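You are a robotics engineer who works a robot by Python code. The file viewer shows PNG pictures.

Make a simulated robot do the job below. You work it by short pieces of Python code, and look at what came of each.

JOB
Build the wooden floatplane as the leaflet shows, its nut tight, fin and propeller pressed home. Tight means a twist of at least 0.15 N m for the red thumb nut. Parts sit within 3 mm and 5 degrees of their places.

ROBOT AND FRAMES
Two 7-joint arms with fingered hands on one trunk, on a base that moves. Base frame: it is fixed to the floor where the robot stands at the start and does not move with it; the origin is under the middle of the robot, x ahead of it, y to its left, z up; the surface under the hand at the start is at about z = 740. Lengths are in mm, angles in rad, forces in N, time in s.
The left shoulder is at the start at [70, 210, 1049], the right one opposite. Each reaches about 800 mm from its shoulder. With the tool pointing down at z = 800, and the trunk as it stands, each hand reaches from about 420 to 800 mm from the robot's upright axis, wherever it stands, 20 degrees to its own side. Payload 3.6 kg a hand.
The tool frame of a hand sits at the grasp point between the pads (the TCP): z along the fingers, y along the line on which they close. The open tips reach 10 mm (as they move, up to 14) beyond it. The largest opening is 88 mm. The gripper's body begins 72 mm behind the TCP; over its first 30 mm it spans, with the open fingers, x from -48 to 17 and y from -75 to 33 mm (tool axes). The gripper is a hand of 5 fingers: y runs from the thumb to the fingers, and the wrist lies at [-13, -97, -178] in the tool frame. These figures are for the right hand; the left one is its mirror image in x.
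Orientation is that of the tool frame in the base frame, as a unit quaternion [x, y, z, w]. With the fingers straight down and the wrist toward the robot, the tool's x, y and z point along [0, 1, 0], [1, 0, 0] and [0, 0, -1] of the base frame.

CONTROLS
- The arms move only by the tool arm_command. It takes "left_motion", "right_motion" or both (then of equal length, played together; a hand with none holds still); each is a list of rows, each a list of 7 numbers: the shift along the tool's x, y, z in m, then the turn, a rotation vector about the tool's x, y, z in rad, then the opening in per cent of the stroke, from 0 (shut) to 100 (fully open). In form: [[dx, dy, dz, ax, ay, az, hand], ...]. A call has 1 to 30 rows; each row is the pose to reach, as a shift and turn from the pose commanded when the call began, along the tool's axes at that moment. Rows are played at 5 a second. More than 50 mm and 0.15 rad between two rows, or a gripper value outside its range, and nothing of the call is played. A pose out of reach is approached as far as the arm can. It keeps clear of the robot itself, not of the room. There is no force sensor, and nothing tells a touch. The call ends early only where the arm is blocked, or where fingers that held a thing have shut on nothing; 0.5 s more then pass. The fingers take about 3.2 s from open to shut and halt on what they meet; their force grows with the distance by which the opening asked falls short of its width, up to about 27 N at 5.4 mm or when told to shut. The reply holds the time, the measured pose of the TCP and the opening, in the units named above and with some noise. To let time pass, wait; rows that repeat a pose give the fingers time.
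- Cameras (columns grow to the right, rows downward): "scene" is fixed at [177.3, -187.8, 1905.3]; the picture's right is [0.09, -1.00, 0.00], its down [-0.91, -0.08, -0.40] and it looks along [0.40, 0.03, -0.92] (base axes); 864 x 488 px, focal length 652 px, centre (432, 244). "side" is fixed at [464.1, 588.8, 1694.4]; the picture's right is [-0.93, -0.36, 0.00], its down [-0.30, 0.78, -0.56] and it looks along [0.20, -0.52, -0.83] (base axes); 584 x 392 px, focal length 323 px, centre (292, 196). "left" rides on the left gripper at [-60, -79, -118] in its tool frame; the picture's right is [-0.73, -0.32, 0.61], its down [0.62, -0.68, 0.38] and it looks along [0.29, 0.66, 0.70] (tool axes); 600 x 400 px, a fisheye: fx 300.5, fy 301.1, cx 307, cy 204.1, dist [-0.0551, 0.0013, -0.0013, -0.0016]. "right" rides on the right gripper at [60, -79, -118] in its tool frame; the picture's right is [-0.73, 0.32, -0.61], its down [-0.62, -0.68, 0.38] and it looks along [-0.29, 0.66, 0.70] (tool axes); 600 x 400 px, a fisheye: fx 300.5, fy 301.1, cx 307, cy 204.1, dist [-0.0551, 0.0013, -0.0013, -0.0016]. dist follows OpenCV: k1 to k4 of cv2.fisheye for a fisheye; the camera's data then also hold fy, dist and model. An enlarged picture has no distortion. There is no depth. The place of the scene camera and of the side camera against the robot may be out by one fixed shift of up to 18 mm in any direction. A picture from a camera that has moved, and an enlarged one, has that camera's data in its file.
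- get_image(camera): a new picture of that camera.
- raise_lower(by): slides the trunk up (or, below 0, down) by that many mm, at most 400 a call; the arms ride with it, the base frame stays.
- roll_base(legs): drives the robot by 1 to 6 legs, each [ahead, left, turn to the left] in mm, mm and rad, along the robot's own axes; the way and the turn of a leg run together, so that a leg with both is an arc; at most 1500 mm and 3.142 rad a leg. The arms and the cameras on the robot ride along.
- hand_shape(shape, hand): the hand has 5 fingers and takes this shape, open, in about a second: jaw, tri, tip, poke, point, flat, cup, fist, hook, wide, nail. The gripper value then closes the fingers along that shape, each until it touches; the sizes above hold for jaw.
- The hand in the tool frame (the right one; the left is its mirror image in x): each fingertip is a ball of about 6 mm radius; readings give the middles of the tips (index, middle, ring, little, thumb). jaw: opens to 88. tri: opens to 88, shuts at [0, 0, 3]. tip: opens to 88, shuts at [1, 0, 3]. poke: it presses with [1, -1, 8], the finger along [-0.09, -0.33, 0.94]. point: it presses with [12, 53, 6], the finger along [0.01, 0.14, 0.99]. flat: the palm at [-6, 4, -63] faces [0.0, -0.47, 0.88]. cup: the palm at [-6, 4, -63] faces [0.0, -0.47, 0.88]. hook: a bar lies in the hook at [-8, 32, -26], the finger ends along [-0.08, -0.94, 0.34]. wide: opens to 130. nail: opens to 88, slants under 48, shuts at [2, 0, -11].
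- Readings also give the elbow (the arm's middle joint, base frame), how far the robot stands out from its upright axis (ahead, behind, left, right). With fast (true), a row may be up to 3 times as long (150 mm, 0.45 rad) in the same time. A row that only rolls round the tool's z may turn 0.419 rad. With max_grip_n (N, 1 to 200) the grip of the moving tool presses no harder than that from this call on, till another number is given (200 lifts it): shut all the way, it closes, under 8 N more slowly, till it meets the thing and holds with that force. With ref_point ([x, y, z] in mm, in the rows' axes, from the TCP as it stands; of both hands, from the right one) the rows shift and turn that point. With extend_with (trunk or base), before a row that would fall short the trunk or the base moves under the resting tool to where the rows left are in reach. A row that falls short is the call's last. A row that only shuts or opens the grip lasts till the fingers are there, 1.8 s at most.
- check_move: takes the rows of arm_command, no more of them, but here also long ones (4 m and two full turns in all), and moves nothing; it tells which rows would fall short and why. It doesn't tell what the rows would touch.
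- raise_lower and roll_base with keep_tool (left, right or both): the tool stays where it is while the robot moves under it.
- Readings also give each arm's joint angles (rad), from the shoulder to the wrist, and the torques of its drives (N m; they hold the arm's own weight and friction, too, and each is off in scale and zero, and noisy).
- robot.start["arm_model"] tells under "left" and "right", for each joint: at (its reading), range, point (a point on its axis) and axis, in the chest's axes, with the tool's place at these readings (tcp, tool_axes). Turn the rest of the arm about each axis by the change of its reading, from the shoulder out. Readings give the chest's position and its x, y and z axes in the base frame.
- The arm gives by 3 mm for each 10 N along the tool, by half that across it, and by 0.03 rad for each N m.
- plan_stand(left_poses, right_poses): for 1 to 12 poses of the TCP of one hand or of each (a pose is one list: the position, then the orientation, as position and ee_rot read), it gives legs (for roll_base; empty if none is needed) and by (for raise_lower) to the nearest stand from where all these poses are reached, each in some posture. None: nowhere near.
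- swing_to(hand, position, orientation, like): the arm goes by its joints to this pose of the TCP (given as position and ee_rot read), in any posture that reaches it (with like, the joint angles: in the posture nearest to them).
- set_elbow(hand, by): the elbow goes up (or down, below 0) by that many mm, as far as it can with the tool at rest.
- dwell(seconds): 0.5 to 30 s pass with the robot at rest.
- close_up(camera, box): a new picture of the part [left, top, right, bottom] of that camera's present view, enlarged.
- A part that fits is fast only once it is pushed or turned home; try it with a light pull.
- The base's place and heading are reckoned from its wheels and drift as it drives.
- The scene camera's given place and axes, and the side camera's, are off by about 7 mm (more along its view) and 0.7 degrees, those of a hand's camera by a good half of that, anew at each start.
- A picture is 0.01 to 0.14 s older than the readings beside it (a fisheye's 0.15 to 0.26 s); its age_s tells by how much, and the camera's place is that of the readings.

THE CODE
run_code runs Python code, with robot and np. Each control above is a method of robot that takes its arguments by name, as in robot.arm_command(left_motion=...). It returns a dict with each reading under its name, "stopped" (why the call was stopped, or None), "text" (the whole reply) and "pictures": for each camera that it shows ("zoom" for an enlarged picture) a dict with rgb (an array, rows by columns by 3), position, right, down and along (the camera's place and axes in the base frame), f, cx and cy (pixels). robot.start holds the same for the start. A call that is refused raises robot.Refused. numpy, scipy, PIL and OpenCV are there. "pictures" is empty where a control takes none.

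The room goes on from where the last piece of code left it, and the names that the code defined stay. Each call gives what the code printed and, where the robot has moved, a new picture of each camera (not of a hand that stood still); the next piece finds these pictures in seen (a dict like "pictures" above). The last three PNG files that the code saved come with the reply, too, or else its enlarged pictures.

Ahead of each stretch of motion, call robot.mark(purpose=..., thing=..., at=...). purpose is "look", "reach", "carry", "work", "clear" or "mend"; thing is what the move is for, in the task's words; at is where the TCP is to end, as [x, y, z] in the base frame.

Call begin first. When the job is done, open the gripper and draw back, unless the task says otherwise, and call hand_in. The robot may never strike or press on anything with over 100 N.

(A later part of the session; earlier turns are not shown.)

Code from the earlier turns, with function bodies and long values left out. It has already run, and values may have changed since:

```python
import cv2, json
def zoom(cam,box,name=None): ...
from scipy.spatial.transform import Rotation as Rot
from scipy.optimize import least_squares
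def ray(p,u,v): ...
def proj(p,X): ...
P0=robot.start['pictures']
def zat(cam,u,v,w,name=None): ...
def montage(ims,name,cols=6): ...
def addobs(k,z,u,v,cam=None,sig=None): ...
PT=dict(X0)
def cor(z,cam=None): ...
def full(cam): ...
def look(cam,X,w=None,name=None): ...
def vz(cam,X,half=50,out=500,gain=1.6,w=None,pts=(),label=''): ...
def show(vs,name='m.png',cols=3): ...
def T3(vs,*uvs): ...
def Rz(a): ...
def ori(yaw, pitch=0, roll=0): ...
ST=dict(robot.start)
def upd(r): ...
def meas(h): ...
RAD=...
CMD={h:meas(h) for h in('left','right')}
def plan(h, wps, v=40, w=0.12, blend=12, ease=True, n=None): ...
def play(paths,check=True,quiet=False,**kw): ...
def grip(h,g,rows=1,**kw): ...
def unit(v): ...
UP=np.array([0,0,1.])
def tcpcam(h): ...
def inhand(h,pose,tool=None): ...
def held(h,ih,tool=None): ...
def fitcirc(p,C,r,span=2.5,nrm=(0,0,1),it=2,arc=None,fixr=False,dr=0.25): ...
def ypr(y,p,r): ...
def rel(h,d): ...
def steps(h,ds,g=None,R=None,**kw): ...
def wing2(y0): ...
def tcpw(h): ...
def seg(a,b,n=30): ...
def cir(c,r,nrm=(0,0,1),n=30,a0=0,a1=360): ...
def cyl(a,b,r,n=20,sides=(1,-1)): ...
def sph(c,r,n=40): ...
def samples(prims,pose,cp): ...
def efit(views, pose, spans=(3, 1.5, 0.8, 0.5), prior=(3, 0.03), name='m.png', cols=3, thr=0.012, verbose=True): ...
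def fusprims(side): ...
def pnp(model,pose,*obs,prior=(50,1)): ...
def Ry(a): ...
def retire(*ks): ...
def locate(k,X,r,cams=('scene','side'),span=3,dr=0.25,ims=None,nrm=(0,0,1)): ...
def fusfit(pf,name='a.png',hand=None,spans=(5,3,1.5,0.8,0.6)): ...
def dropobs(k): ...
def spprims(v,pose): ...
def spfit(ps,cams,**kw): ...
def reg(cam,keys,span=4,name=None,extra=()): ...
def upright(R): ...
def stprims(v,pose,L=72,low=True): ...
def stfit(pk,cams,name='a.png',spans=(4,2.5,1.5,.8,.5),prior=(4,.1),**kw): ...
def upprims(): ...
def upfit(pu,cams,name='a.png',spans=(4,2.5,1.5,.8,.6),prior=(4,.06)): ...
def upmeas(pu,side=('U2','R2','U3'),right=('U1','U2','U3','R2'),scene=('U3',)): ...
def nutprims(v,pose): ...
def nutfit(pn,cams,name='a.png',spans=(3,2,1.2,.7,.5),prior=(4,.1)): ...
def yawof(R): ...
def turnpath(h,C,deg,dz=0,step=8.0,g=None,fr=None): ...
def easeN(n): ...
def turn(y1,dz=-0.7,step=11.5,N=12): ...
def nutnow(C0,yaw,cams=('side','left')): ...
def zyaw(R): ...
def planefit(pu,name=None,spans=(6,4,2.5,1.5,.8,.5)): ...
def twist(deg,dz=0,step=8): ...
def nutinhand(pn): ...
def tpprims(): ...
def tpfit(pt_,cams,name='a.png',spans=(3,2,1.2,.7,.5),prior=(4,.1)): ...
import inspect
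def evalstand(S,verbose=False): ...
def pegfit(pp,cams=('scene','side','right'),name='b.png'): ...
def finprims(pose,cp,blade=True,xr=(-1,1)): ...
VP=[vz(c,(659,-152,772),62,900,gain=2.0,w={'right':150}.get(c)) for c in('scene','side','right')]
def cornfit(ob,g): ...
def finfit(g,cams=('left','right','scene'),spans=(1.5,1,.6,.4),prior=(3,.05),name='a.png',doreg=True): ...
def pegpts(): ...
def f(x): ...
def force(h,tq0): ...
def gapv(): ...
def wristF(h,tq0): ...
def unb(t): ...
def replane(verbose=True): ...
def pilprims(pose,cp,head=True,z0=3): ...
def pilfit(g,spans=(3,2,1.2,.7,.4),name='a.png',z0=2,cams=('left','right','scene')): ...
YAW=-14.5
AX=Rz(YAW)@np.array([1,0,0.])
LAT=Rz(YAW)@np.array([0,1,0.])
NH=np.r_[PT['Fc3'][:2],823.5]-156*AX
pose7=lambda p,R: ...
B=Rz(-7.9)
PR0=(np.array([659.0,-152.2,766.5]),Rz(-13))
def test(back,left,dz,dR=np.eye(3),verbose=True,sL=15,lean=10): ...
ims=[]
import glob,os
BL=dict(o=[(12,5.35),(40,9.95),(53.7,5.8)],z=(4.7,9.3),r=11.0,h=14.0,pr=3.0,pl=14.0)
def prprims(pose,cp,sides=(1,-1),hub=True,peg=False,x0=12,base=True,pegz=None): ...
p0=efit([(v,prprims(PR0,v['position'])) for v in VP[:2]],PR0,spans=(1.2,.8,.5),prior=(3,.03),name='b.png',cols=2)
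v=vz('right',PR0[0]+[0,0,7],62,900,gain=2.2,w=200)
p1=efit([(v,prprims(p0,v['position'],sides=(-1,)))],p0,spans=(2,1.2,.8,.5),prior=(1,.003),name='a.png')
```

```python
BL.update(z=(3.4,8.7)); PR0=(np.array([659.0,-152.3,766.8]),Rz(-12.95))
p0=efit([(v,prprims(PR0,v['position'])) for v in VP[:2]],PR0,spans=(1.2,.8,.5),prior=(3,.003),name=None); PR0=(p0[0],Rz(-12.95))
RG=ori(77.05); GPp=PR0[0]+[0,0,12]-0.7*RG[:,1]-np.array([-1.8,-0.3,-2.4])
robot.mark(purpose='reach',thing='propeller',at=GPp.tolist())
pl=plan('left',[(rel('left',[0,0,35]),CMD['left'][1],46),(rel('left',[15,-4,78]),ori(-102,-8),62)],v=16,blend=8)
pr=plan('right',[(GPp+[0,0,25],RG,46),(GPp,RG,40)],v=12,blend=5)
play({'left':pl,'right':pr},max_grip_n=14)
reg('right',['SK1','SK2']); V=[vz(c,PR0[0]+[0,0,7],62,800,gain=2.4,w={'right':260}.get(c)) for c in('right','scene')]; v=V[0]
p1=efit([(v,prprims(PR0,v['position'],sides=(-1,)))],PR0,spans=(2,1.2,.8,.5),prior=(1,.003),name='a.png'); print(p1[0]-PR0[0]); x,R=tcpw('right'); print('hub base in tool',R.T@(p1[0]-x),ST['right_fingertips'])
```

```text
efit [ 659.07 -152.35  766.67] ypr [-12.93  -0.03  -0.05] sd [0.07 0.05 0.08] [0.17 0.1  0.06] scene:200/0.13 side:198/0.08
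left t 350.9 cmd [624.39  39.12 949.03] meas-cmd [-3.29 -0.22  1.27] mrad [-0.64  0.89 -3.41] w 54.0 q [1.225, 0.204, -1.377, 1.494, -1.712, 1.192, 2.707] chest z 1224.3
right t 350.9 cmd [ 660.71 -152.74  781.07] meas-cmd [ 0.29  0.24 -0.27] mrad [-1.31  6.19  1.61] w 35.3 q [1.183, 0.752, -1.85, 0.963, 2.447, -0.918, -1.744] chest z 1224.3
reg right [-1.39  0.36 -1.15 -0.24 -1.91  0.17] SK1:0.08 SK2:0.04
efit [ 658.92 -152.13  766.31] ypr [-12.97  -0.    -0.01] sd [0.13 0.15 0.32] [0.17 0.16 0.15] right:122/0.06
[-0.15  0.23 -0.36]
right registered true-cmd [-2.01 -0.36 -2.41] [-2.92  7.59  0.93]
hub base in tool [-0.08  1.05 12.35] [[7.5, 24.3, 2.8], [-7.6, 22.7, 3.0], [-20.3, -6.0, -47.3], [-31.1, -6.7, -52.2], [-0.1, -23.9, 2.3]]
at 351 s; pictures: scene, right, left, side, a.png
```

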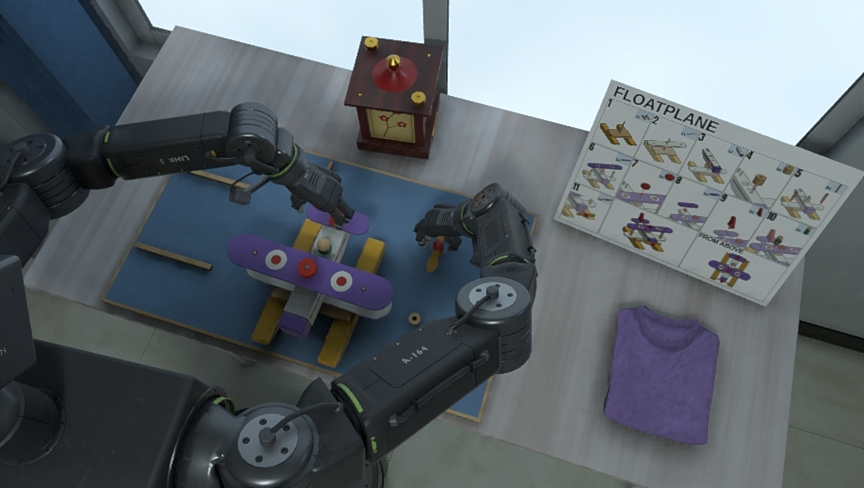

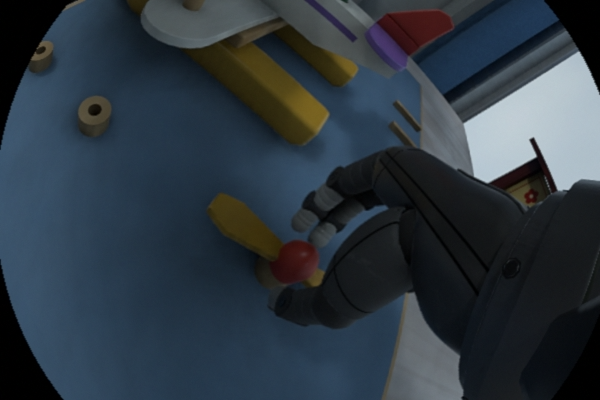

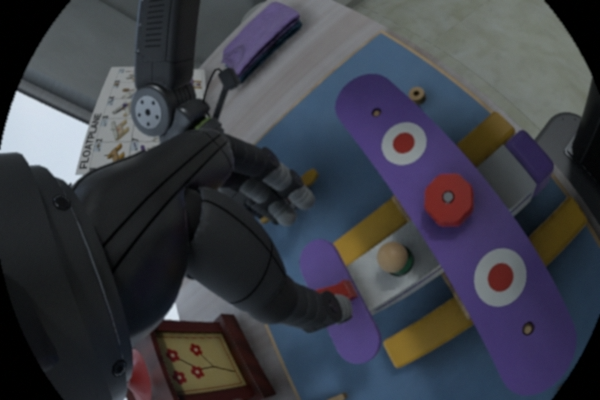

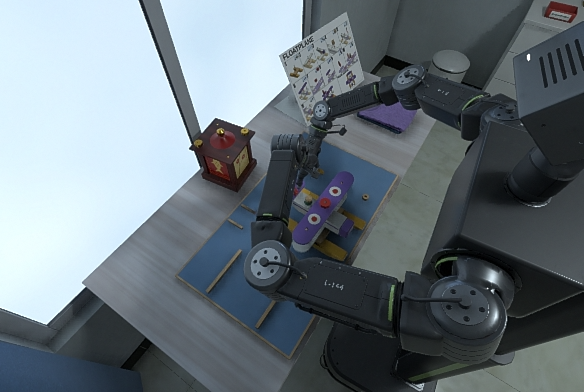

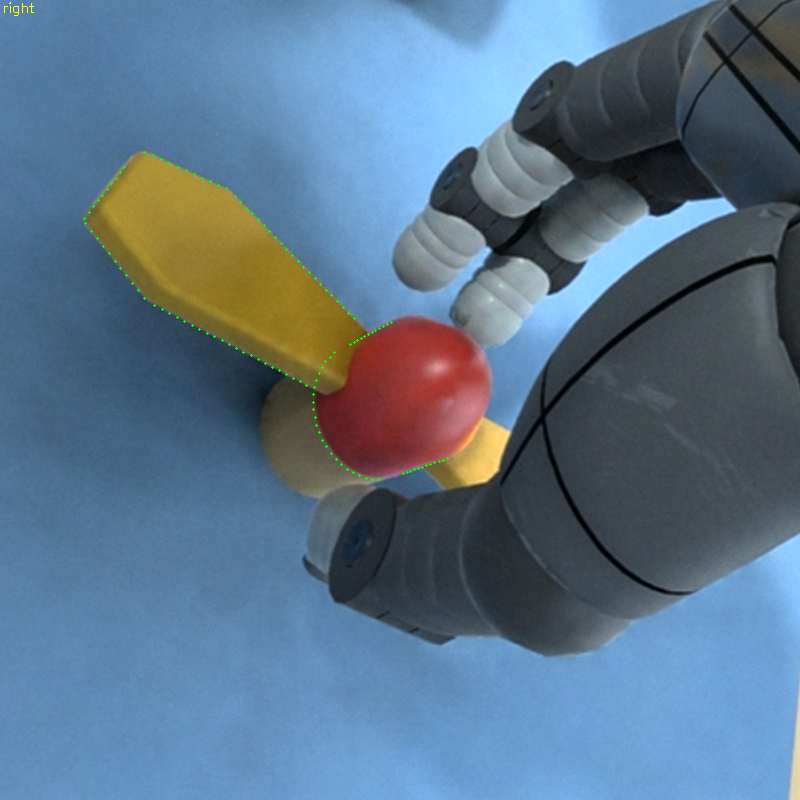

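```python
grip('right',0,max_grip_n=14); print(ST['right_fingertips']); TQR=np.array(ST['right_joint torques'])
def prfit(g,cams=('right','scene','side'),spans=(3,2,1.2,.7,.5),name='a.png',peg=False,prior=(3,.06),half=62,regk=('SK1','SK2')):
    if regk: reg('right',list(regk))
    V=[vz(c,g[0]+g[1]@[0,0,3],half,600,gain=2.4,w={'right':260,'left':200}.get(c)) for c in cams]
    p=efit([(v,prprims(g,v['position'],sides=(-1,) if v['cam']=='right' else (1,-1),hub=False,peg=peg,x0=17)) for v in V],g,spans=spans,prior=prior,name=name)
    x,R=tcpw('right'); print('in tool',R.T@(p[0]-x),'axis',R.T@p[1][:,2],'blade',R.T@p[1][:,0]); return p
p1=prfit(PR0,cams=('right','scene'))
```

```text
right t 352.7 cmd [ 660.71 -152.74  781.07] meas-cmd [ 0.39  0.34 -0.07] mrad [-1.31  6.18 -0.37] w 16.0 q [1.183, 0.754, -1.85, 0.965, 2.447, -0.916, -1.744] chest z 1224.3
[[6.7, 11.5, 3.0], [-7.2, 12.0, 3.3], [-20.8, -5.8, -51.3], [-30.0, -7.2, -55.2], [0.0, -14.4, 1.8]]
reg right [-1.29  0.26 -0.88 -0.25 -1.51  0.02] SK1:0.07 SK2:0.03
efit [ 658.78 -152.97  767.06] ypr [-14.73  -1.54  -1.59] sd [0.09 0.14 0.29] [1.1  0.45 0.15] right:89/0.08 scene:132/0.10
right registered true-cmd [-1.71 -0.03 -2.32] [-2.97  6.47  0.64]
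in tool [ 0.1 -0.2 11.7] axis [ 0.03  0.02 -1.  ] blade [-1.   -0.03 -0.03]
at 353 s; pictures: scene, right, side, a.png
```

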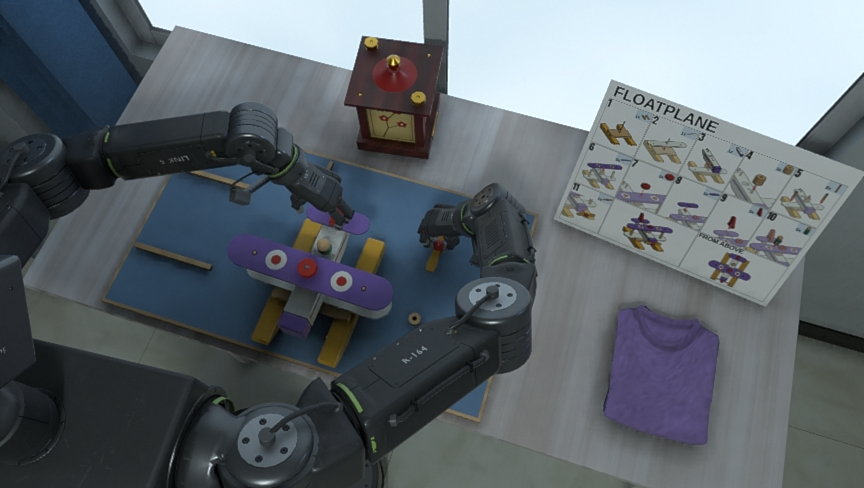

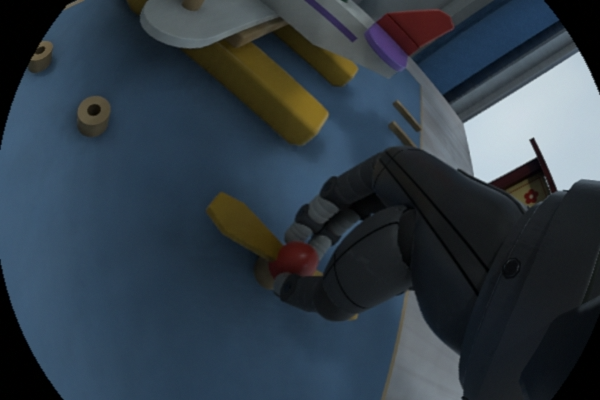

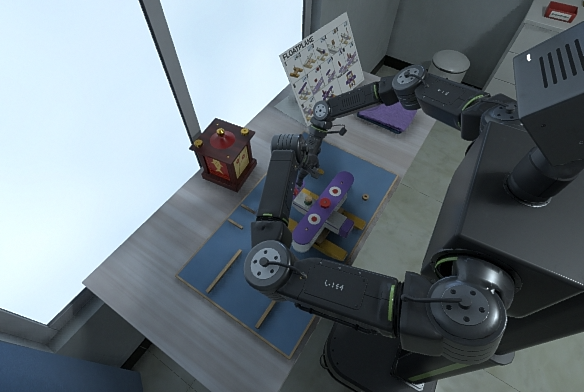

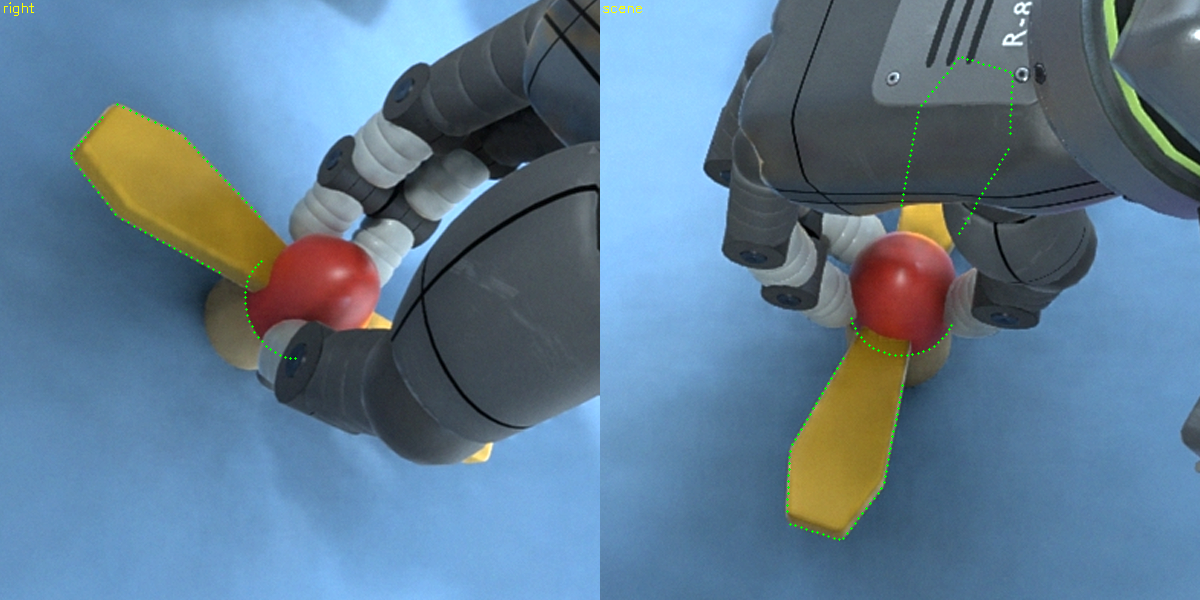

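```python
robot.mark(purpose='carry',thing='propeller',at=(NH-12*AX).tolist())
IHR=inhand('right',p1)
steps('right',[2,6,11,17,25,34,40]); print(ST['right_fingertips'])
p1=prfit(held('right',IHR),cams=('right','scene','side'),spans=(5,3,2,1.2,.7,.5))
reg('left',['R1b','R2b'])
show([vz(c,p1[0]-[0,0,5],30,600,gain=2.6,w={'right':150,'left':100}.get(c)) for c in('right','left','side')],'b.png')
```

```text
right t 354.6 cmd [ 660.71 -152.74  821.07] meas-cmd [ 0.79  0.94 -0.47] mrad [-1.31  6.18 -0.37] w 15.0 q [1.272, 0.833, -1.857, 1.11, 2.382, -0.922, -1.635] chest z 1224.3
[[6.7, 11.5, 3.0], [-7.2, 12.0, 3.3], [-20.7, -3.9, -55.2], [-31.5, -4.5, -59.0], [0.0, -14.4, 1.8]]
reg right [-1.9   0.11  0.09 -1.39 -0.41  0.32] SK1:0.16 SK2:0.13
efit [ 659.23 -153.03  805.19] ypr [-14.46  -0.4   -3.39] sd [0.07 0.09 0.09] [0.84 0.26 0.08] right:88/0.06 scene:140/0.12 side:125/0.15
right registered true-cmd [-1.43 -0.37 -3.13] [-5.01  3.75  0.96]
in tool [ 0.03  0.14 12.76] axis [ 0.01  0.05 -1.  ] blade [-1.   -0.03 -0.01]
reg left [ 0.42 -0.7  -0.21  0.6   0.5  -0.66] R1b:0.00 R2b:0.02
at 355 s; pictures: scene, right, side, a.png, b.png
```

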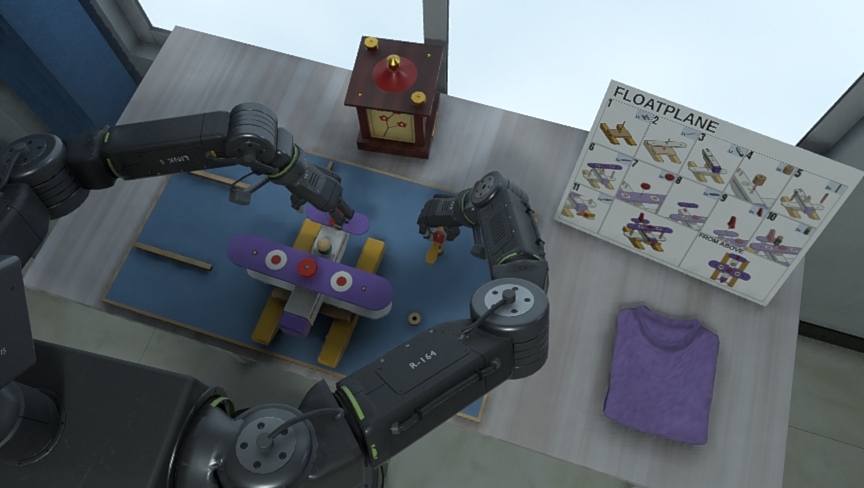

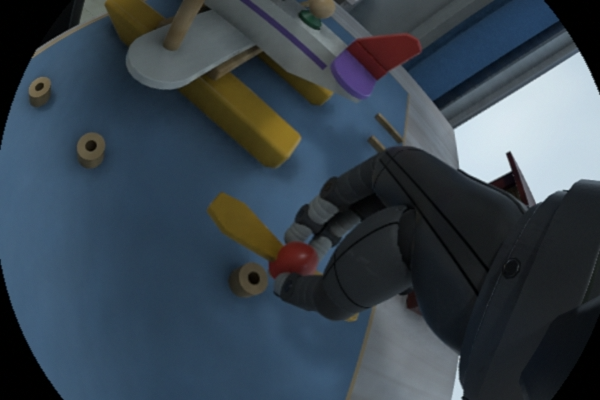

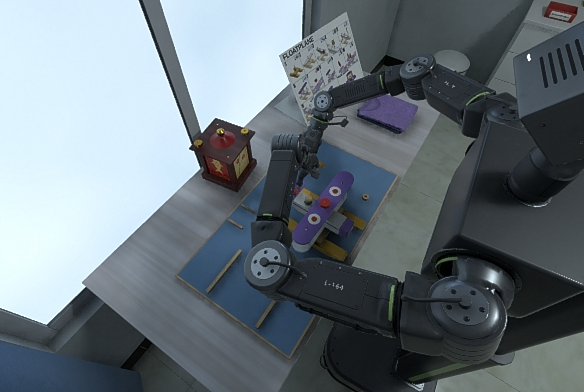

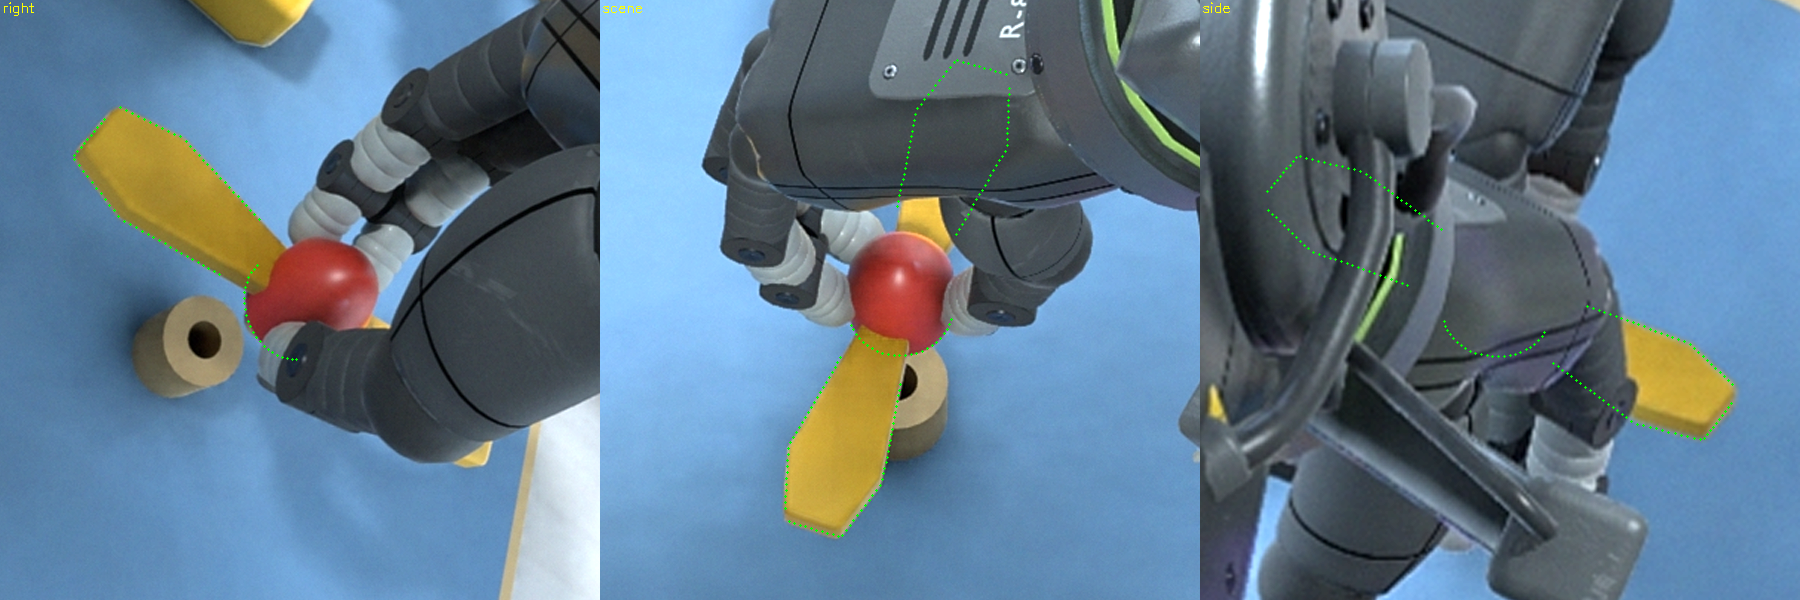

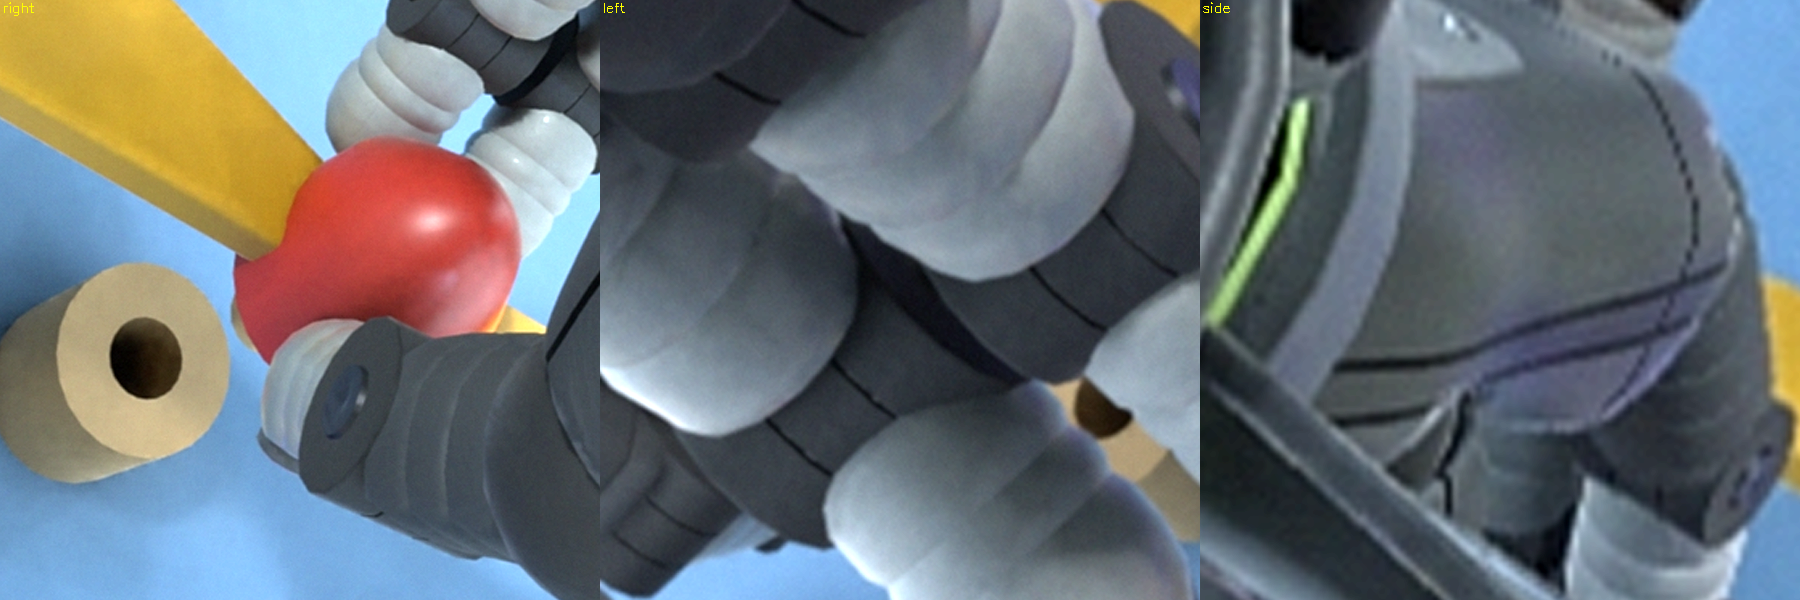

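```python
IHR=inhand('right',p1,tcpw('right')); IHR0=IHR
ims=[]; X,zs=locate('NH',NH,4.6,nrm=-AX,span=3,dr=0.3,ims=ims); montage(ims,'b.png')
RN=np.c_[AX,LAT,UP]
def noseprims(cam):
    pr=[cir([0,0,0],NR,(1,0,0),n=60)]
    return pr
NR=4.6
VN=[vz(c,NH,10,600,gain=2.6) for c in('scene','side')]
pn=efit([(v,noseprims(v['cam'])) for v in VN],(X,RN),spans=(.8,.5,.3),prior=(3,.002),name='a.png'); print((pn[0]-PT['Fc3'])@RN)
VW=[vz(c,NH+25*AX+[0,0,10],45,900,gain=2.0) for c in('scene','side')]; show(VW,'c.png',2)
```

```text
right registered true-cmd [-1.43 -0.37 -3.13] [-5.01  3.75  0.96]
NH [454.83  83.83 825.24] [0.14 0.14]
efit [454.89  84.   824.73] ypr [-14.51  -0.02   0.  ] sd [0.08 0.19 0.42] [0.11 0.12 0.11] scene:60/0.09 side:53/0.05
[-156.72   -0.19  -21.37]
at 355 s; pictures: b.png, a.png, c.png
```

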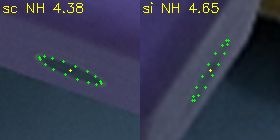

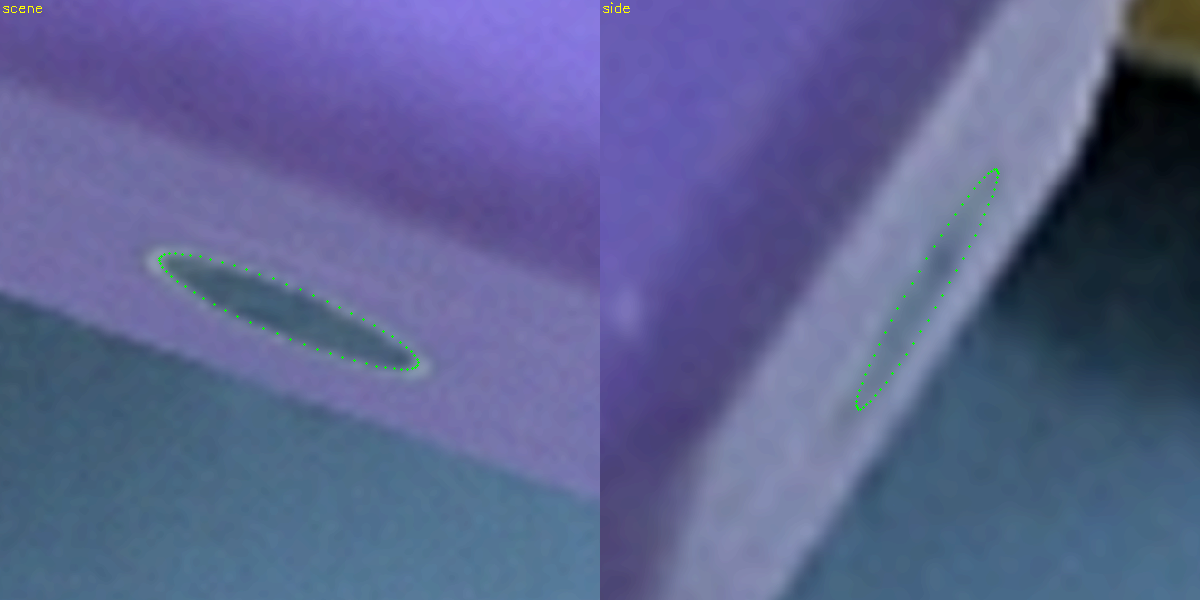

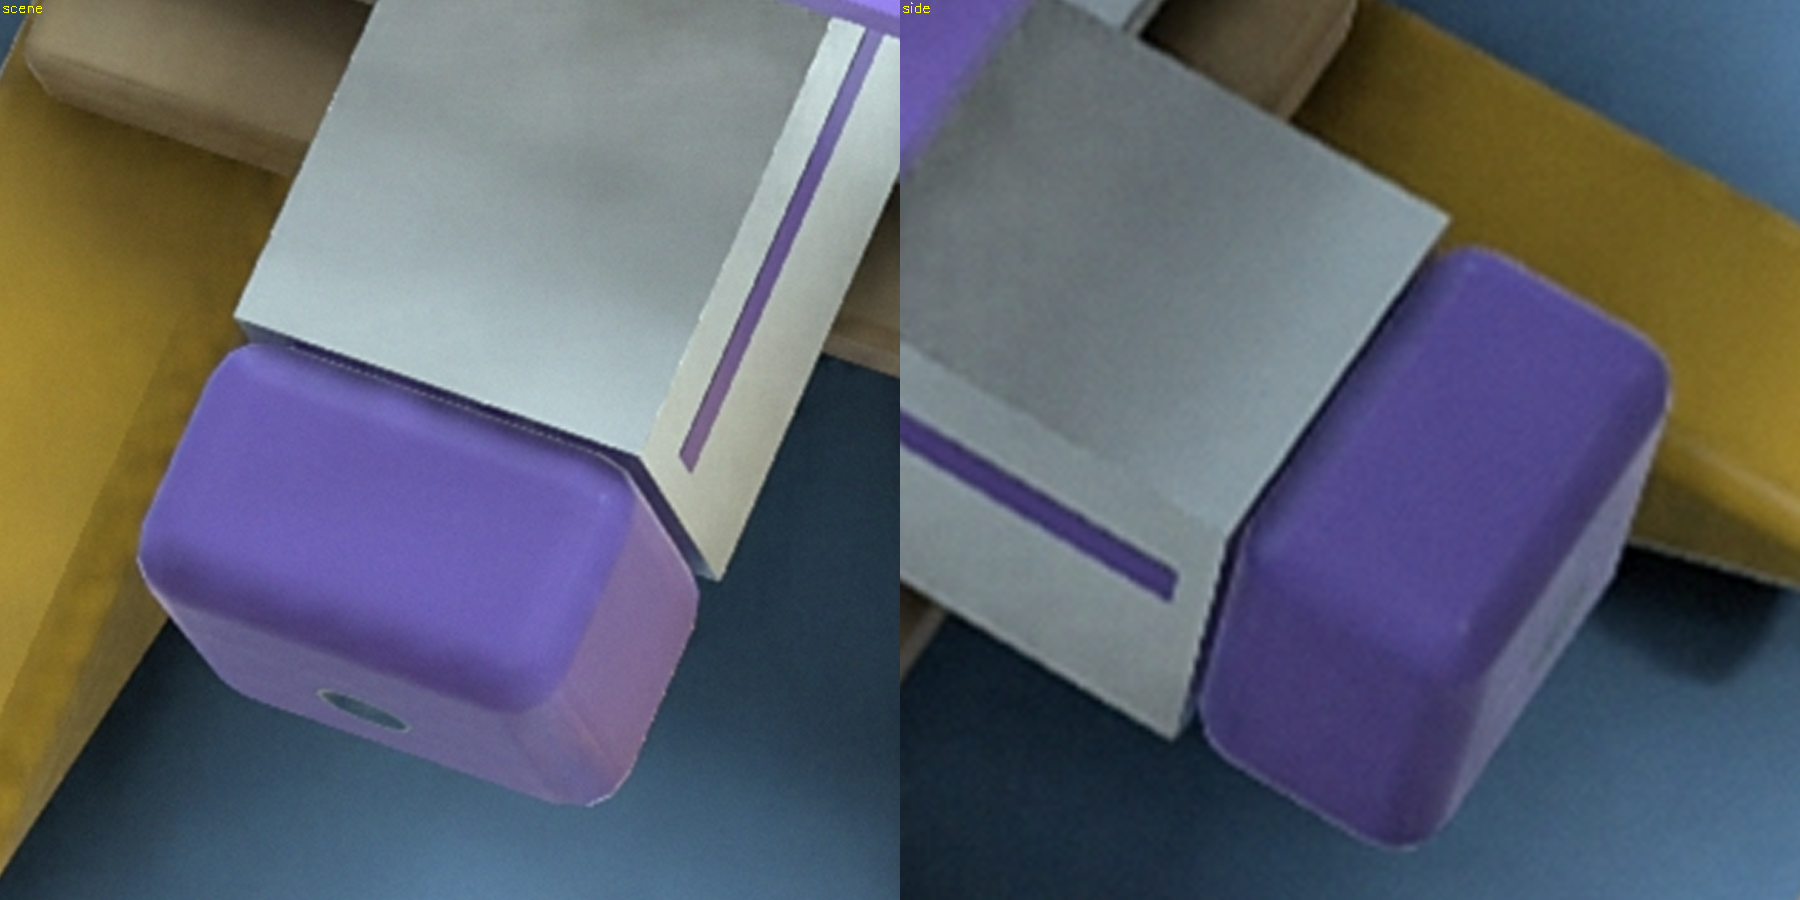

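```python
CTL=T3(VW,(235,318),(326,530)); CTR=T3(VW,(641,456),(550,217)); print((CTL-pn[0])@RN,(CTR-pn[0])@RN)
ODO=[np.zeros(3),np.eye(3)]
def toworld(p,cam):
    if cam not in('left','right'): return p
    q=dict(p); q['position']=ODO[0]+ODO[1]@np.array(p['position'],float)
    for k in('right','down','along'): q[k]=ODO[1]@np.array(p[k],float)
    return q
def getimg(camera):
    r=robot.get_image(camera=camera); return dict(r,pictures={k:toworld(p,camera) for k,p in r['pictures'].items()})
def closeup(camera,box):
    r=robot.close_up(camera=camera,box=box); return dict(r,pictures={k:toworld(p,camera) for k,p in r['pictures'].items()})
SRC={f.__name__:inspect.getsource(f) for f in(full,zat,reg,tcpw,tcpcam)}
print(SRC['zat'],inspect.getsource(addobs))
for s_ in SRC.values(): exec(s_.replace('robot.get_image(','getimg(').replace('robot.close_up(','closeup('),globals())
before={h:meas(h) for h in CMD}; b0=np.array(ST['robot x, y, heading'])
robot.mark(purpose='carry',thing='propeller',at=(NH-12*AX).tolist())
r=upd(robot.roll_base(legs=[[-265,0,0]])); print(r['stopped'],r['text'])
```

```text
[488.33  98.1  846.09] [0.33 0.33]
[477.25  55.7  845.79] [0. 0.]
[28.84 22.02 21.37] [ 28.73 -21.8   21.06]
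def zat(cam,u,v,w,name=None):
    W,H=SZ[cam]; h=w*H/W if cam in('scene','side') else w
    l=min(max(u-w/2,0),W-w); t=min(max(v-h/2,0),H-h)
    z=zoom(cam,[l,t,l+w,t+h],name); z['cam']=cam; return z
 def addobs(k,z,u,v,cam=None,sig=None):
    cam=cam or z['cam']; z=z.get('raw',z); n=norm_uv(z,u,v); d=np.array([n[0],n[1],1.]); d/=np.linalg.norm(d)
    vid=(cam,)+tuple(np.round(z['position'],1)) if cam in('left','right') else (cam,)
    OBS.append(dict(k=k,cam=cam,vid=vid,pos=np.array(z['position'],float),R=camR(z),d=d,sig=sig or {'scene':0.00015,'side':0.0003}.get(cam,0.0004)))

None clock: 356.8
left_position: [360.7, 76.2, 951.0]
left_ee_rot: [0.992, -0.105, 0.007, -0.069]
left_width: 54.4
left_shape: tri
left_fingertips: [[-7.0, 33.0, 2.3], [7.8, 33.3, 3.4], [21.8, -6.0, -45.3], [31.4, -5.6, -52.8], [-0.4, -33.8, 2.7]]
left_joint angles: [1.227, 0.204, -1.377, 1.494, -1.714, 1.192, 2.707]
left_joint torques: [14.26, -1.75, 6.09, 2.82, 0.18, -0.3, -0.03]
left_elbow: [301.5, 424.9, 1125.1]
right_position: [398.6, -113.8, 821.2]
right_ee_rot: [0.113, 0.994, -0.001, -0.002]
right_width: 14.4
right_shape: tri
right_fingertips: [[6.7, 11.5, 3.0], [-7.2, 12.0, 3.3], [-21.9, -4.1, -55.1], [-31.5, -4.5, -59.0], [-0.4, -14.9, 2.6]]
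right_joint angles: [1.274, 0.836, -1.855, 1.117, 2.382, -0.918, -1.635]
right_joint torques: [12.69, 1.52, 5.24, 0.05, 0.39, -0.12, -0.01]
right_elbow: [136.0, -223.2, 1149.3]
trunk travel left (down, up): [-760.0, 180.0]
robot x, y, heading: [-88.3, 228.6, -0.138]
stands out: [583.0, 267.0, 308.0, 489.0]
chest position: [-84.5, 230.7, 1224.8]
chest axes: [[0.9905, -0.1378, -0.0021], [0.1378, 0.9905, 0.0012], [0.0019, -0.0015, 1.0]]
at 357 s; pictures: scene, right, left, side
```

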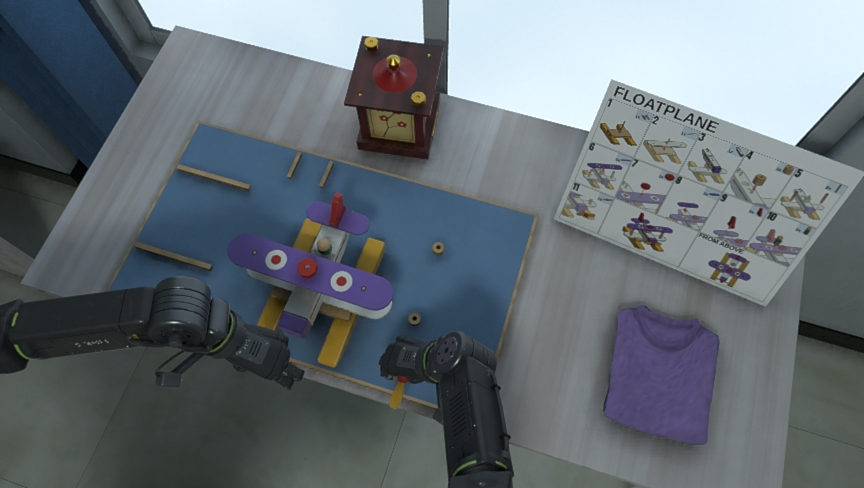

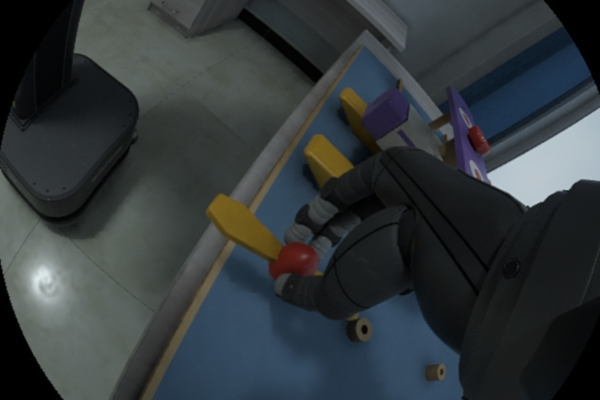

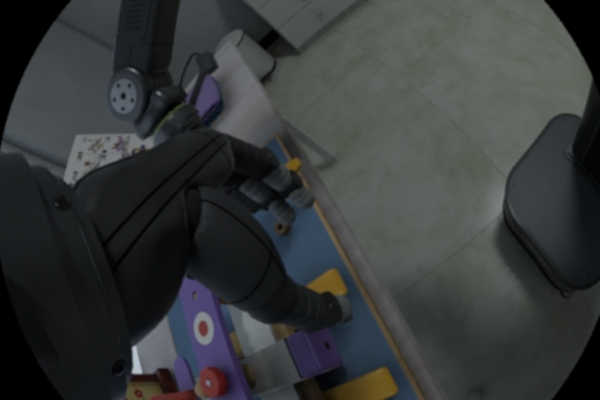

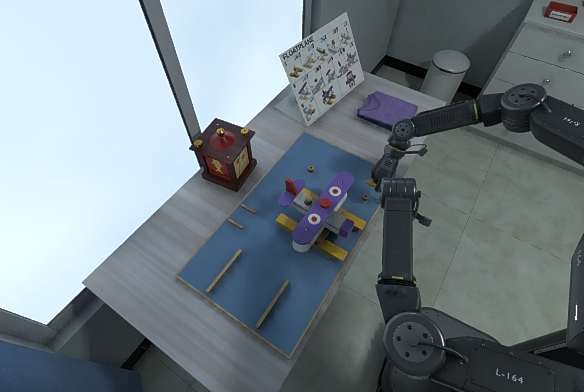

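```python
s_=inspect.getsource(zoom); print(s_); exec(s_.replace('robot.close_up(','closeup('),globals())
dB=np.mean([meas(h)[0]-before[h][0] for h in CMD],0); dB[2]=0; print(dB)
for h in CMD: CMD[h]=(CMD[h][0]+dB,CMD[h][1])
PT['SK3'],_=locate('SK3',np.array([659.,-152.3,766.7]),RAD['SK1']); RAD['SK3']=RAD['SK1']; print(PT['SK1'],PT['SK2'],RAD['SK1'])
NH=pn[0].copy(); PT.update(NH=NH,CTL=CTL,CTR=CTR)
V=[vz('left',NH+15*AX+[0,0,5],40,800,gain=2.6,w=110,pts=[NH,CTL,CTR]),vz('left',PT['R1b'],40,800,gain=2.6,w=110,pts=[PT['R1b']]),vz('right',NH+15*AX+[0,0,5],40,800,gain=2.6,w=100,pts=[NH,CTL,CTR]),vz('right',PT['SK2'],40,800,gain=2.6,w=130,pts=[PT['SK2']])]
show(V,'a.png',2)
```

```text
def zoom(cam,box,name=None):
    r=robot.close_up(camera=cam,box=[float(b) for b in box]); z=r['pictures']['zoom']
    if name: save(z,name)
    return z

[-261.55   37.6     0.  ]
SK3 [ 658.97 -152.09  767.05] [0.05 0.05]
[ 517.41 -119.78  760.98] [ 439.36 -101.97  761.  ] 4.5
at 357 s; pictures: a.png
```

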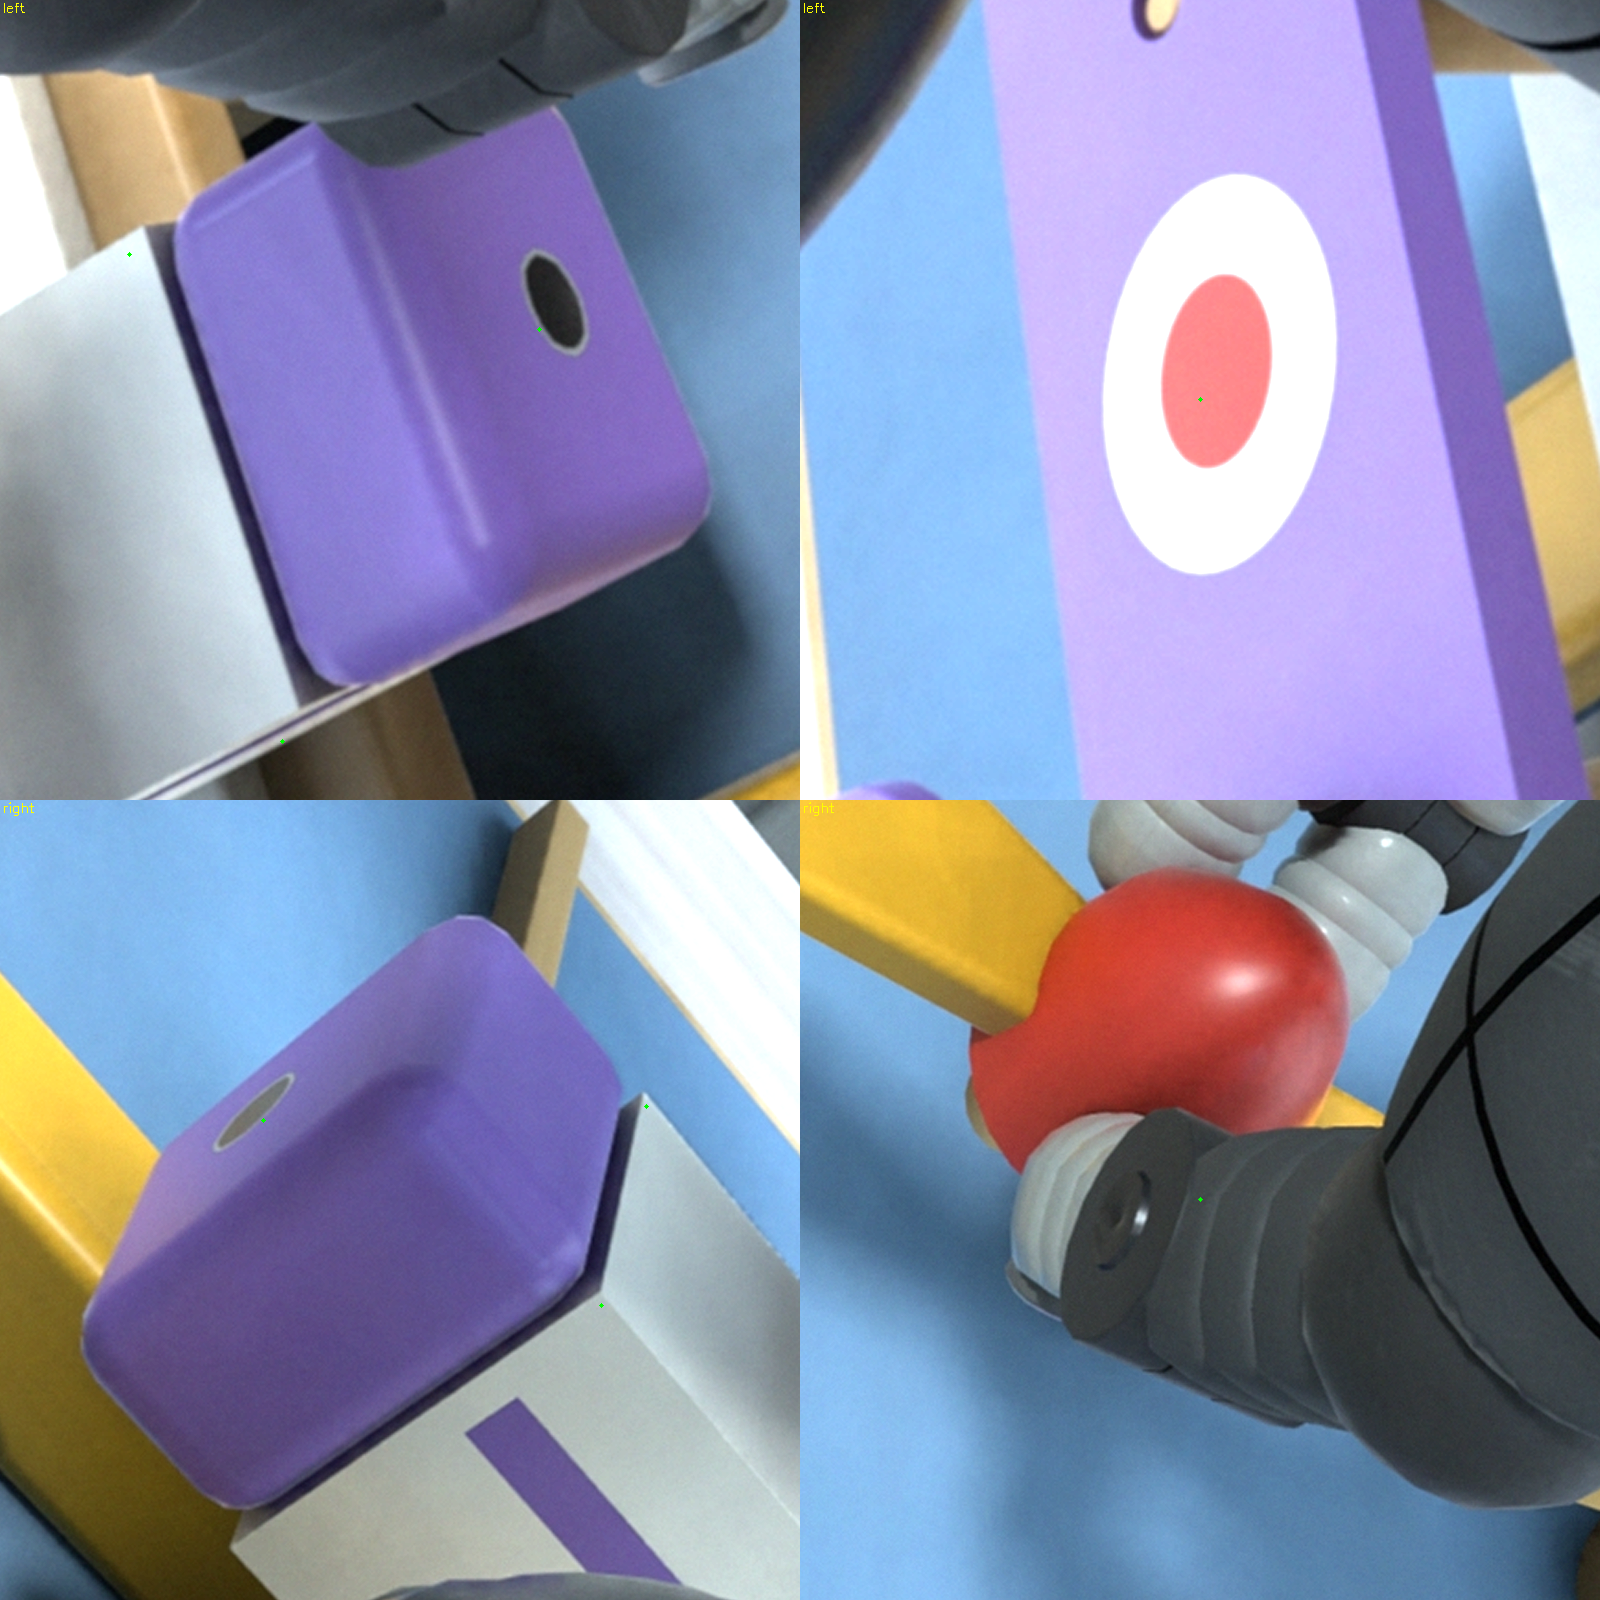

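```python
NM=dict(NH=np.array([0,0,0.]),CTL=np.array([28.5,22,22.]),CTR=np.array([28.5,-22,22.]),CBL=np.array([28.5,22,-22.]),CBR=np.array([28.5,-22,-22.]))
ob=[(V[0],'NH',(556,303)),(V[0],'CTR',(145,226)),(V[0],'CTL',(300,708)),(V[1],'R1b',(416,369.5)),(V[2],'NH',(254,312)),(V[2],'CTL',(643,293)),(V[2],'CTR',(600,491)),(V[2],'CBR',(231,748)),
    (VW[0],'CTL',(235,318)),(VW[0],'CTR',(641,456)),(VW[0],'CBR',(721,580)),(VN[0],'NH',(288,313)),(VW[1],'CTR',(550,217)),(VW[1],'CBL',(273,741))]
O=[(v['cam'],k)+tuple(ray(v,*uv)) for v,k,uv in ob]
for k in('SK1','SK3'):
    z=look('right',PT[k],70); C,rr,e=fitcirc(z,PT[k],4.5,span=6); print(k,C-PT[k],rr,e); O.append(('right',k,z['position'],unit(C-z['position'])))
c0=np.array([400,0,0.])
def f(x):
    Rn=Rz(x[3]); out=[]
    for c,k,o,d in O:
        X=x[:3]+Rn@(NM[k]+(0 if k=='NH' else x[4:7])) if k in NM else PT[k]
        if c in('left','right'):
            j=10+6*(c=='right'); Ro=Rz(x[9]); o=c0+Ro@(o-c0)+[x[7],x[8],0]+x[j:j+3]; d=Rot.from_rotvec(x[j+3:j+6]/1000).as_matrix()@Ro@d
        out.append(np.cross(X-o,d)/0.15)
    return np.r_[np.concatenate(out),x[10:]/np.tile([.8,.8,.8,1.5,1.5,1.5],2),x[5]/0.1]
s=least_squares(f,np.r_[NH,YAW,np.zeros(18)]); print(s.x); print(np.linalg.norm(s.fun[:3*len(O)].reshape(-1,3),axis=1)*.15); print(np.sqrt(np.diag(np.linalg.inv(s.jac.T@s.jac)))[:10])
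SOL=s.x
```

```text
SK1 [-0.74 -0.88  0.  ] 4.5810002602456565 0.025377894548497704
SK3 [ 0.6  -1.05  0.  ] 4.538222730944655 0.04635825726261933
[455.1   84.2  823.89 -14.51   0.1   -0.03  -0.1    2.48   1.2    0.04   0.22  -0.07   0.48  -0.3   -0.17   0.43  -0.22   0.07  -1.07  -0.38   1.08
  -0.17]
[0.1  0.13 0.11 0.05 0.04 0.06 0.11 0.16 0.19 0.02 0.17 0.05 0.02 0.13 0.07 0.03]
[0.12 0.1  0.23 0.13 0.12 0.08 0.18 0.62 0.64 0.09]
at 357 s; pictures: 2441_zoom.png, 2443_zoom.png
```

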